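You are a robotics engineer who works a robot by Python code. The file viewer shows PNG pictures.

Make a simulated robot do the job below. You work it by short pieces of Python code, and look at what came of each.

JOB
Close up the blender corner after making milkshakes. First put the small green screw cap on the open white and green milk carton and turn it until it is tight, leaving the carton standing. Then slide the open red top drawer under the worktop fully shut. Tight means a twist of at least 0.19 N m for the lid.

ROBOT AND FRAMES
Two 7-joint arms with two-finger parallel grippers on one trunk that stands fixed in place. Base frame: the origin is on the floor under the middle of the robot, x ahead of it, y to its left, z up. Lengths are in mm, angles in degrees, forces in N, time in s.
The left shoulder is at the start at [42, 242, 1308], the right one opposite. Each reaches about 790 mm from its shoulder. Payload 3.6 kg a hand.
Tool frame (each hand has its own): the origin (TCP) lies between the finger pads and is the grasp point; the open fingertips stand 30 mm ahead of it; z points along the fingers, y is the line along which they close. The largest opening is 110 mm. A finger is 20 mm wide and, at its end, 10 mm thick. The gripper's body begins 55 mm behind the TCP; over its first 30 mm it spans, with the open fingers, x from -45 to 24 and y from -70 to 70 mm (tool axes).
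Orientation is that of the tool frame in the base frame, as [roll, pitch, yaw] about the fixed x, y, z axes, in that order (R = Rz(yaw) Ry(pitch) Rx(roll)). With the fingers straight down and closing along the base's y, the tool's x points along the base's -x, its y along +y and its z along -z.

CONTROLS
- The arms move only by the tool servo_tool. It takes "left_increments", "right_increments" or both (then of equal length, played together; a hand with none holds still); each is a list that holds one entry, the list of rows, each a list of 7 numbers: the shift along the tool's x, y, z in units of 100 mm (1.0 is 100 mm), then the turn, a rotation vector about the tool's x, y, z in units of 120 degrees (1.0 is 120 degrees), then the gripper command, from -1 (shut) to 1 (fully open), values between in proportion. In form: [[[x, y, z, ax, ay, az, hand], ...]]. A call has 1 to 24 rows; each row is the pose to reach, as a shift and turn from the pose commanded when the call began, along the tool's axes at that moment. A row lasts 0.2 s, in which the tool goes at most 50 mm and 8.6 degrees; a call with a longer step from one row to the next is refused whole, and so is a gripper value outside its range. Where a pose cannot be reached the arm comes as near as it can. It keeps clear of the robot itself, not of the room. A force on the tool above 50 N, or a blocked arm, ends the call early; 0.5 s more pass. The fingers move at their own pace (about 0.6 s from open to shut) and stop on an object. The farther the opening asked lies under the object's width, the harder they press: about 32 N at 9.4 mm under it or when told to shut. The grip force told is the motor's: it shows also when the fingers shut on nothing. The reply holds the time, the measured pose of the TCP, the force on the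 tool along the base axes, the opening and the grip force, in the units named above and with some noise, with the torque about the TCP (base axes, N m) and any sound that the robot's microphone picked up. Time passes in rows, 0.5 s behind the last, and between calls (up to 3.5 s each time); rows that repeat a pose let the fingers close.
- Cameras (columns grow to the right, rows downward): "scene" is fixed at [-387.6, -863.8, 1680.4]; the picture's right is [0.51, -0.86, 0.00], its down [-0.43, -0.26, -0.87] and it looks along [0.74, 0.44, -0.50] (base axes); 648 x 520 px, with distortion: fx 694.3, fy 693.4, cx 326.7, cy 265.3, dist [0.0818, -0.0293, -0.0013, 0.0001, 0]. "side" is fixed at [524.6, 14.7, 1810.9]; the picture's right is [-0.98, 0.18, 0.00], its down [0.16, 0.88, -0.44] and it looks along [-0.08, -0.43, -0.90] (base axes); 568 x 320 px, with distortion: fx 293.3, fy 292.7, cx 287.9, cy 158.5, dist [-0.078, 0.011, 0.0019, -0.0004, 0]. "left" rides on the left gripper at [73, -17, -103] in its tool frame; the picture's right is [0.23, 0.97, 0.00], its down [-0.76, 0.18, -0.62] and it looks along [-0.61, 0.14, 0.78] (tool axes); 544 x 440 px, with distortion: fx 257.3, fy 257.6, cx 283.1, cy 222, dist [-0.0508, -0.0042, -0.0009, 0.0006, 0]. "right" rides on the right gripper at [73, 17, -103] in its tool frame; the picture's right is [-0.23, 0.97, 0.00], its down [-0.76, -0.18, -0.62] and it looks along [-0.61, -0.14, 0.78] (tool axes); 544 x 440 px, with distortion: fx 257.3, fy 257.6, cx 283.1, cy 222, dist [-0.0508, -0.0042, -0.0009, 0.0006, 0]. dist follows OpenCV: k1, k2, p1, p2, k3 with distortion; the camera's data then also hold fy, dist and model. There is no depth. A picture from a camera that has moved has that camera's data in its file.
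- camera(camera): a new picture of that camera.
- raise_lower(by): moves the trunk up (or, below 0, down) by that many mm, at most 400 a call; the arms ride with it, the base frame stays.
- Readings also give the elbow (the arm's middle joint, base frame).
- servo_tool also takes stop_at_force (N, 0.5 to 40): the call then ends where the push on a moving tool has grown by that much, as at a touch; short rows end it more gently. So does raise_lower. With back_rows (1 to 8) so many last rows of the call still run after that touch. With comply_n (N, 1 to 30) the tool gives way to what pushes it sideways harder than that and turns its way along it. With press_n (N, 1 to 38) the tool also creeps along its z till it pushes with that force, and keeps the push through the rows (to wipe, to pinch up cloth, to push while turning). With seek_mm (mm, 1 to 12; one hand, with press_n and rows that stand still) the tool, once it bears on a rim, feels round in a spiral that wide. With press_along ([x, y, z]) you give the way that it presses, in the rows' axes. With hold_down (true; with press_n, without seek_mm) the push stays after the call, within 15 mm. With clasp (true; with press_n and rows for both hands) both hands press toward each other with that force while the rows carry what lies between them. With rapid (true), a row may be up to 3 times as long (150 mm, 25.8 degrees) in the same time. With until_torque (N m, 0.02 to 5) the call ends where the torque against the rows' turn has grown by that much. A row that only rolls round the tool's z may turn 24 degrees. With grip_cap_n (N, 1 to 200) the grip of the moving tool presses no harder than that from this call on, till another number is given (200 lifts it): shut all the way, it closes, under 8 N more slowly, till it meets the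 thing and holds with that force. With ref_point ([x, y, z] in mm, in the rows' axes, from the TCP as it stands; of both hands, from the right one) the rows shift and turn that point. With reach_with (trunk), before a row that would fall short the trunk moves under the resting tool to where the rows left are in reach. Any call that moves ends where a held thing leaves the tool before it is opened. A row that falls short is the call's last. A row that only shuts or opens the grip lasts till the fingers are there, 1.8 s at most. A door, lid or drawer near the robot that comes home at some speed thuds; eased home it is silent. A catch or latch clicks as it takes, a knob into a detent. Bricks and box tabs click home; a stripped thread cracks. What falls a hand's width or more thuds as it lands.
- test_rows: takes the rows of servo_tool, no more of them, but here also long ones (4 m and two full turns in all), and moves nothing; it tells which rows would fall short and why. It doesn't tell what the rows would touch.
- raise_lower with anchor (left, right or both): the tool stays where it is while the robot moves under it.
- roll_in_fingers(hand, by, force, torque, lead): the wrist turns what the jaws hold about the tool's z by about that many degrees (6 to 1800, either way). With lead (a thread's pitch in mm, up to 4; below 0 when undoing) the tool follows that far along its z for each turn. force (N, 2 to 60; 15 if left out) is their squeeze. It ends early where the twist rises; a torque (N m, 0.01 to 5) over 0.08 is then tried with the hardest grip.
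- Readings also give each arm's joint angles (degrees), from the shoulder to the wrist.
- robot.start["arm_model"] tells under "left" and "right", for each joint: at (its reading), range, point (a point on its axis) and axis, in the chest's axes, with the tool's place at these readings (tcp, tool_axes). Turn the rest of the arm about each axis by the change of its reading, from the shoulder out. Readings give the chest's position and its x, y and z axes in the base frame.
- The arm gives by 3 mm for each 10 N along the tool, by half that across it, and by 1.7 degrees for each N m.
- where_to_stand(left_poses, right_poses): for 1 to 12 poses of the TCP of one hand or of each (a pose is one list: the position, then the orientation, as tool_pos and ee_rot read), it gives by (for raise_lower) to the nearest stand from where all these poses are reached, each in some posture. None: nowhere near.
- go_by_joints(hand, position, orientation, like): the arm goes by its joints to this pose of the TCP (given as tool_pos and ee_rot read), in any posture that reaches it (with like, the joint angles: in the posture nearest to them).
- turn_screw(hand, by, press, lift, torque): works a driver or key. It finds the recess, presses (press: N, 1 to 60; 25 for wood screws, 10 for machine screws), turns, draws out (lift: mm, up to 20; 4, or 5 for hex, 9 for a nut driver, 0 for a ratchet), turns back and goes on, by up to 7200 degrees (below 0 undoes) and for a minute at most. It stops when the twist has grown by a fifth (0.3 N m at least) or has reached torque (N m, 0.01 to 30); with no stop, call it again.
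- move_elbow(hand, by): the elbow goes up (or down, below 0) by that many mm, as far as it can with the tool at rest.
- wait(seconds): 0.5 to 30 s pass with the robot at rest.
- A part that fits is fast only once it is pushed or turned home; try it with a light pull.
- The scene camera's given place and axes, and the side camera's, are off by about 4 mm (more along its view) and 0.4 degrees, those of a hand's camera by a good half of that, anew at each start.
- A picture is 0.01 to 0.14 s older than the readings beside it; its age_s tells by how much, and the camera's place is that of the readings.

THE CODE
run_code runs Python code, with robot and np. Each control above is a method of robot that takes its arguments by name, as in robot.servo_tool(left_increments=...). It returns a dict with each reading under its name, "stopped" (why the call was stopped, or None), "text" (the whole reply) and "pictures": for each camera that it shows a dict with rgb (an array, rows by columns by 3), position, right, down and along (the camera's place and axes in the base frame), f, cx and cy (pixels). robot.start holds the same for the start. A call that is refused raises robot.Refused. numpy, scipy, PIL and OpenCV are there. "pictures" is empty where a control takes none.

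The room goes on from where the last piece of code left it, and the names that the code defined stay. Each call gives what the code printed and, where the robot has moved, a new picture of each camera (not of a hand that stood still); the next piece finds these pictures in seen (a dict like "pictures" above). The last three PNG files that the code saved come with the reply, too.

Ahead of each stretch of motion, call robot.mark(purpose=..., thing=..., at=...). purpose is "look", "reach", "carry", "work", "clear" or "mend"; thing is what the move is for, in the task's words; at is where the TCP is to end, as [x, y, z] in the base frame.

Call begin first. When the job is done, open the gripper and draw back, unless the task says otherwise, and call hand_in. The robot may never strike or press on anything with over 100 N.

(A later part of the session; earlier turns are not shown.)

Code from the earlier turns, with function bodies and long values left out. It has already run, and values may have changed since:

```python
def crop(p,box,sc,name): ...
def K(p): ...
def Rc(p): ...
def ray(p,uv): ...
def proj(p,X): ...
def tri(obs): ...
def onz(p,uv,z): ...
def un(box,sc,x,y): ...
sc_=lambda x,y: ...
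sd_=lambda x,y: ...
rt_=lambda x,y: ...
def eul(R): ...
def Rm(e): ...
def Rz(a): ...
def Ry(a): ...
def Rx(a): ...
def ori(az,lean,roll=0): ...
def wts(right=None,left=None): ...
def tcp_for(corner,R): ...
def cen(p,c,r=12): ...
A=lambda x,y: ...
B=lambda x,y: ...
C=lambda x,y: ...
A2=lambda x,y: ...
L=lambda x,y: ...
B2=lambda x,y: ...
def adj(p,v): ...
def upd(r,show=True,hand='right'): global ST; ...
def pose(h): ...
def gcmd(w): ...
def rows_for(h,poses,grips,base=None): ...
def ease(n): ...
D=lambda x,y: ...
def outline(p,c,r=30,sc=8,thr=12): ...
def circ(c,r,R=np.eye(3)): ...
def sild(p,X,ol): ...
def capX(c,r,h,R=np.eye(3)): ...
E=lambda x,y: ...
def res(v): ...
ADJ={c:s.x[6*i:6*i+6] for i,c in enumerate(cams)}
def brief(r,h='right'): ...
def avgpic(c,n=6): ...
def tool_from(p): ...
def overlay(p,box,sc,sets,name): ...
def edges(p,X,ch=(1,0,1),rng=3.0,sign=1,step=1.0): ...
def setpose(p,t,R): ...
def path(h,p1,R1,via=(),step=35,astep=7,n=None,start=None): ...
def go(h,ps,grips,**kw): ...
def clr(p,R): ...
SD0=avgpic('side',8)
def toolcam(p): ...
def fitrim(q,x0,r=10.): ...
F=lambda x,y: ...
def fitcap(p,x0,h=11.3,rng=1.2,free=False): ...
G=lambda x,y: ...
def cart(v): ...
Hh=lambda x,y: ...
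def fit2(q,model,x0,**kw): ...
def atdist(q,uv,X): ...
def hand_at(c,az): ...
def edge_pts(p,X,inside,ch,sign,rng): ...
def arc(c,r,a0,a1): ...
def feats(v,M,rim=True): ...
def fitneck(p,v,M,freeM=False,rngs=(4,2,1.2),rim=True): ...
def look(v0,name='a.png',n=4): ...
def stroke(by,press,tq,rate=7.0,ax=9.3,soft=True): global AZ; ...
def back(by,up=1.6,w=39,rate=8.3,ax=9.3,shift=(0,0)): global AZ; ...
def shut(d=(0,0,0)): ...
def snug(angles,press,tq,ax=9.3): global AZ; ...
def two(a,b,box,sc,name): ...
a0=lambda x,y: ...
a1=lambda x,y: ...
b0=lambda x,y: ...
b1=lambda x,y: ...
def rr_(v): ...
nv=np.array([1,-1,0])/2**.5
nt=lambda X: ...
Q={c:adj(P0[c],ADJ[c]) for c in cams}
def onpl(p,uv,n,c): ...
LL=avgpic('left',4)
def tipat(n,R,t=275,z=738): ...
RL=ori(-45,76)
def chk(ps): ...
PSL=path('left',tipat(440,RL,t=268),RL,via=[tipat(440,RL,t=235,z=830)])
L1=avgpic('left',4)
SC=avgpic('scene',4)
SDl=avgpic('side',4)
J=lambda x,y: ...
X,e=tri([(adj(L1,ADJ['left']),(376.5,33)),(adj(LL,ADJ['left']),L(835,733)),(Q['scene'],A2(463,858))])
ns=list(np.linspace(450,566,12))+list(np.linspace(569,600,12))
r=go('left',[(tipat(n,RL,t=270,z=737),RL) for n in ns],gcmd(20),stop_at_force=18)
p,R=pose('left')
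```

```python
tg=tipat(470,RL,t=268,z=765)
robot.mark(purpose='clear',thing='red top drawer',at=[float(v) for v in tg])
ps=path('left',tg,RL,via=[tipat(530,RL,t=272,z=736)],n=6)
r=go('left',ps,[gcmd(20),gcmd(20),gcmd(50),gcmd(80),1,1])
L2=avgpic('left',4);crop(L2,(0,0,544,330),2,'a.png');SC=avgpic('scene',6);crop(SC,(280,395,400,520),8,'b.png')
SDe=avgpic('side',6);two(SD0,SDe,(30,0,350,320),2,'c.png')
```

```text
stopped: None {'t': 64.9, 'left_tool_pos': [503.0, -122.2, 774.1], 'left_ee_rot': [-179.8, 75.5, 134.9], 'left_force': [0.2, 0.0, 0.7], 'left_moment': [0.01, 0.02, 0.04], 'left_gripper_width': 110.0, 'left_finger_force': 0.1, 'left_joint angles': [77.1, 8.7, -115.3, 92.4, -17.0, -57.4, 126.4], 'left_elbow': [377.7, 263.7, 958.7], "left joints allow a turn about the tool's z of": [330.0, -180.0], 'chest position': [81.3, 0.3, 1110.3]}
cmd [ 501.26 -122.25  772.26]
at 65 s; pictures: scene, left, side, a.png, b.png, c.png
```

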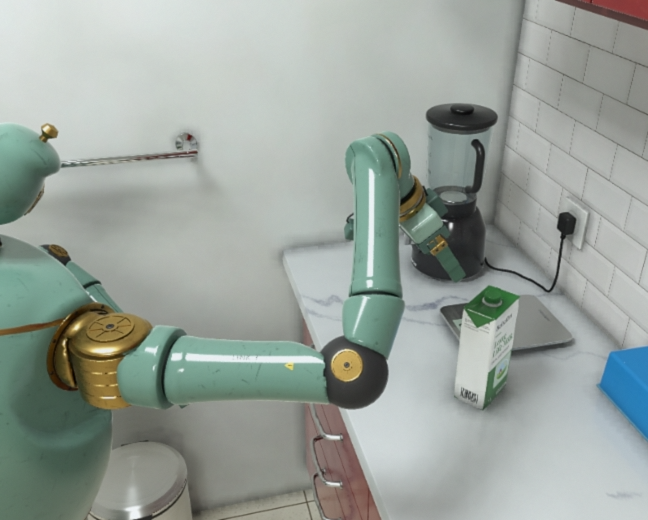

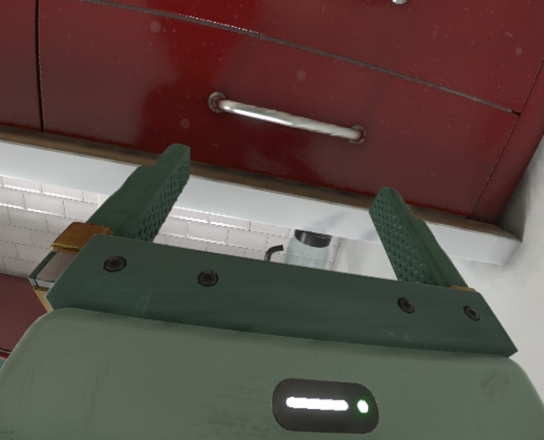

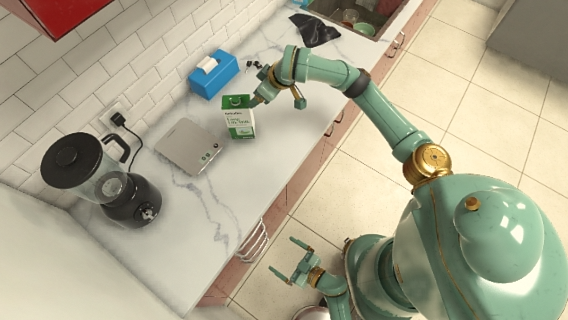

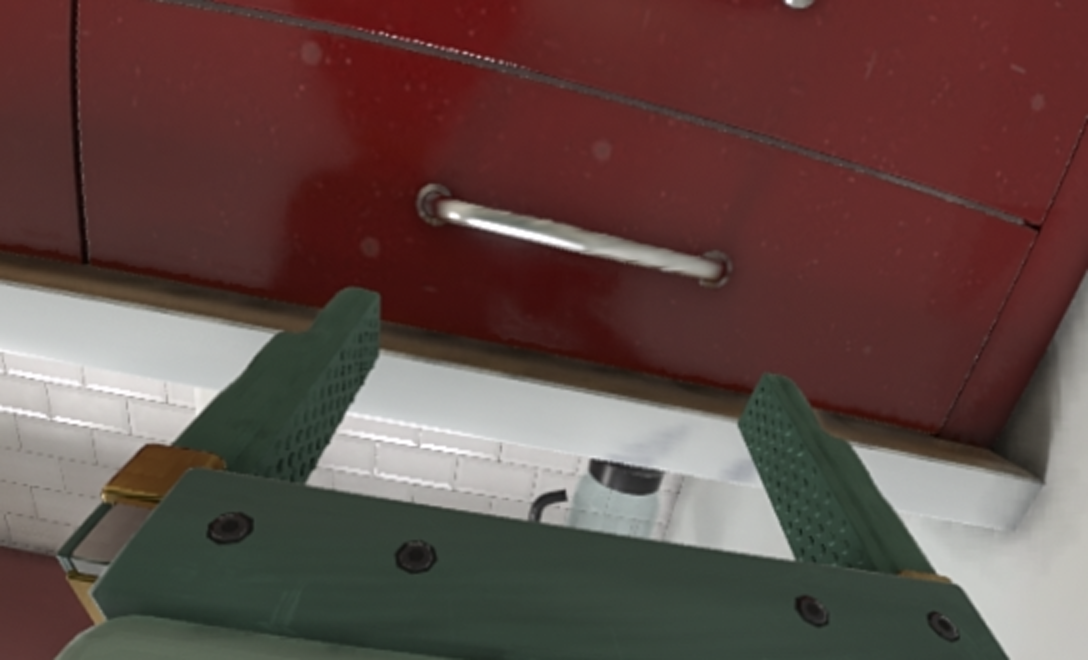

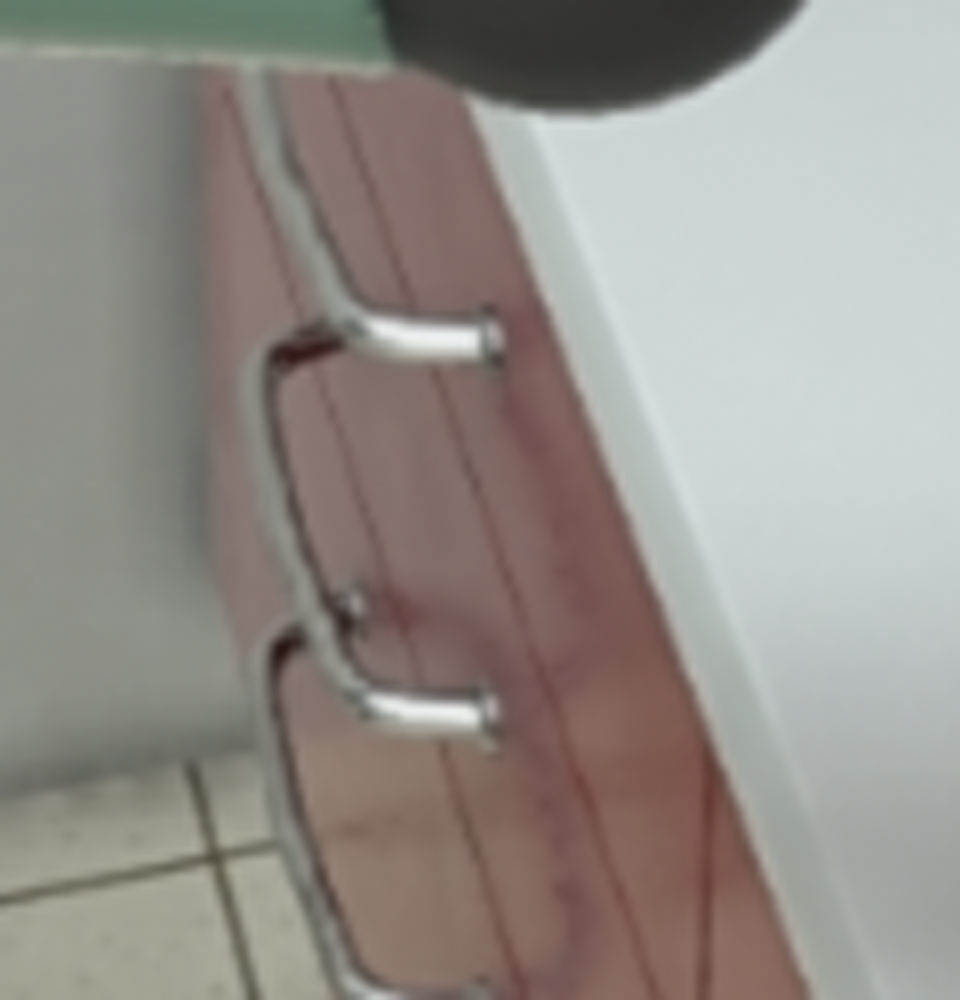

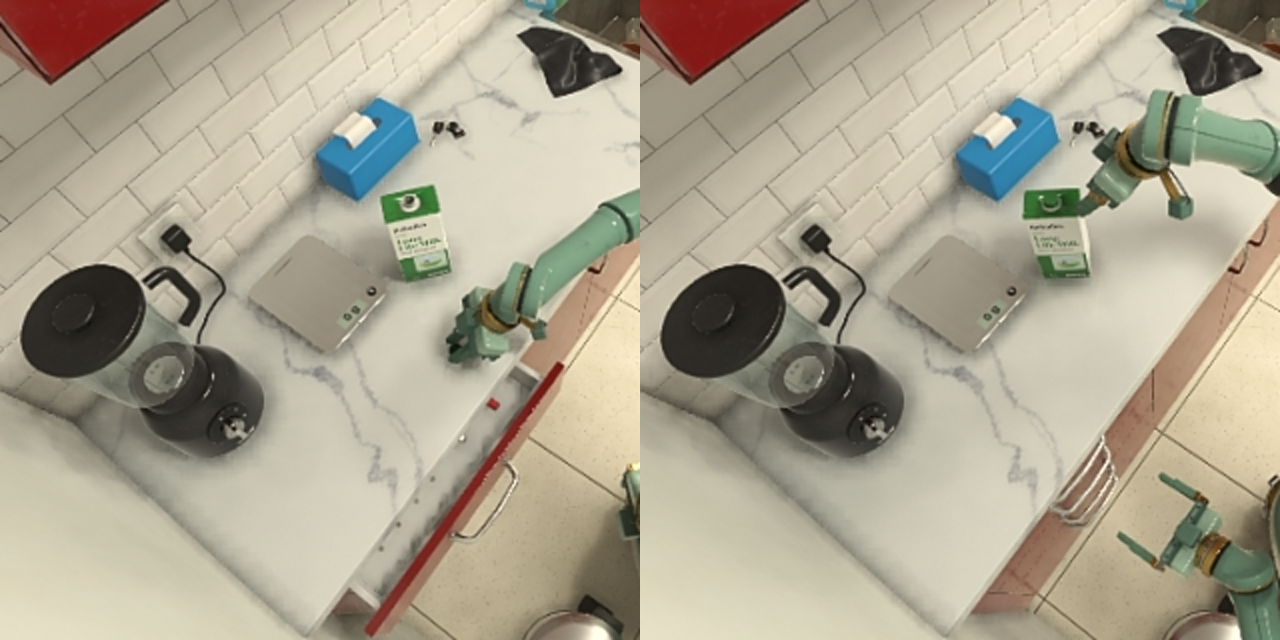

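Request:
hand_in()

```text
Handed in.
```

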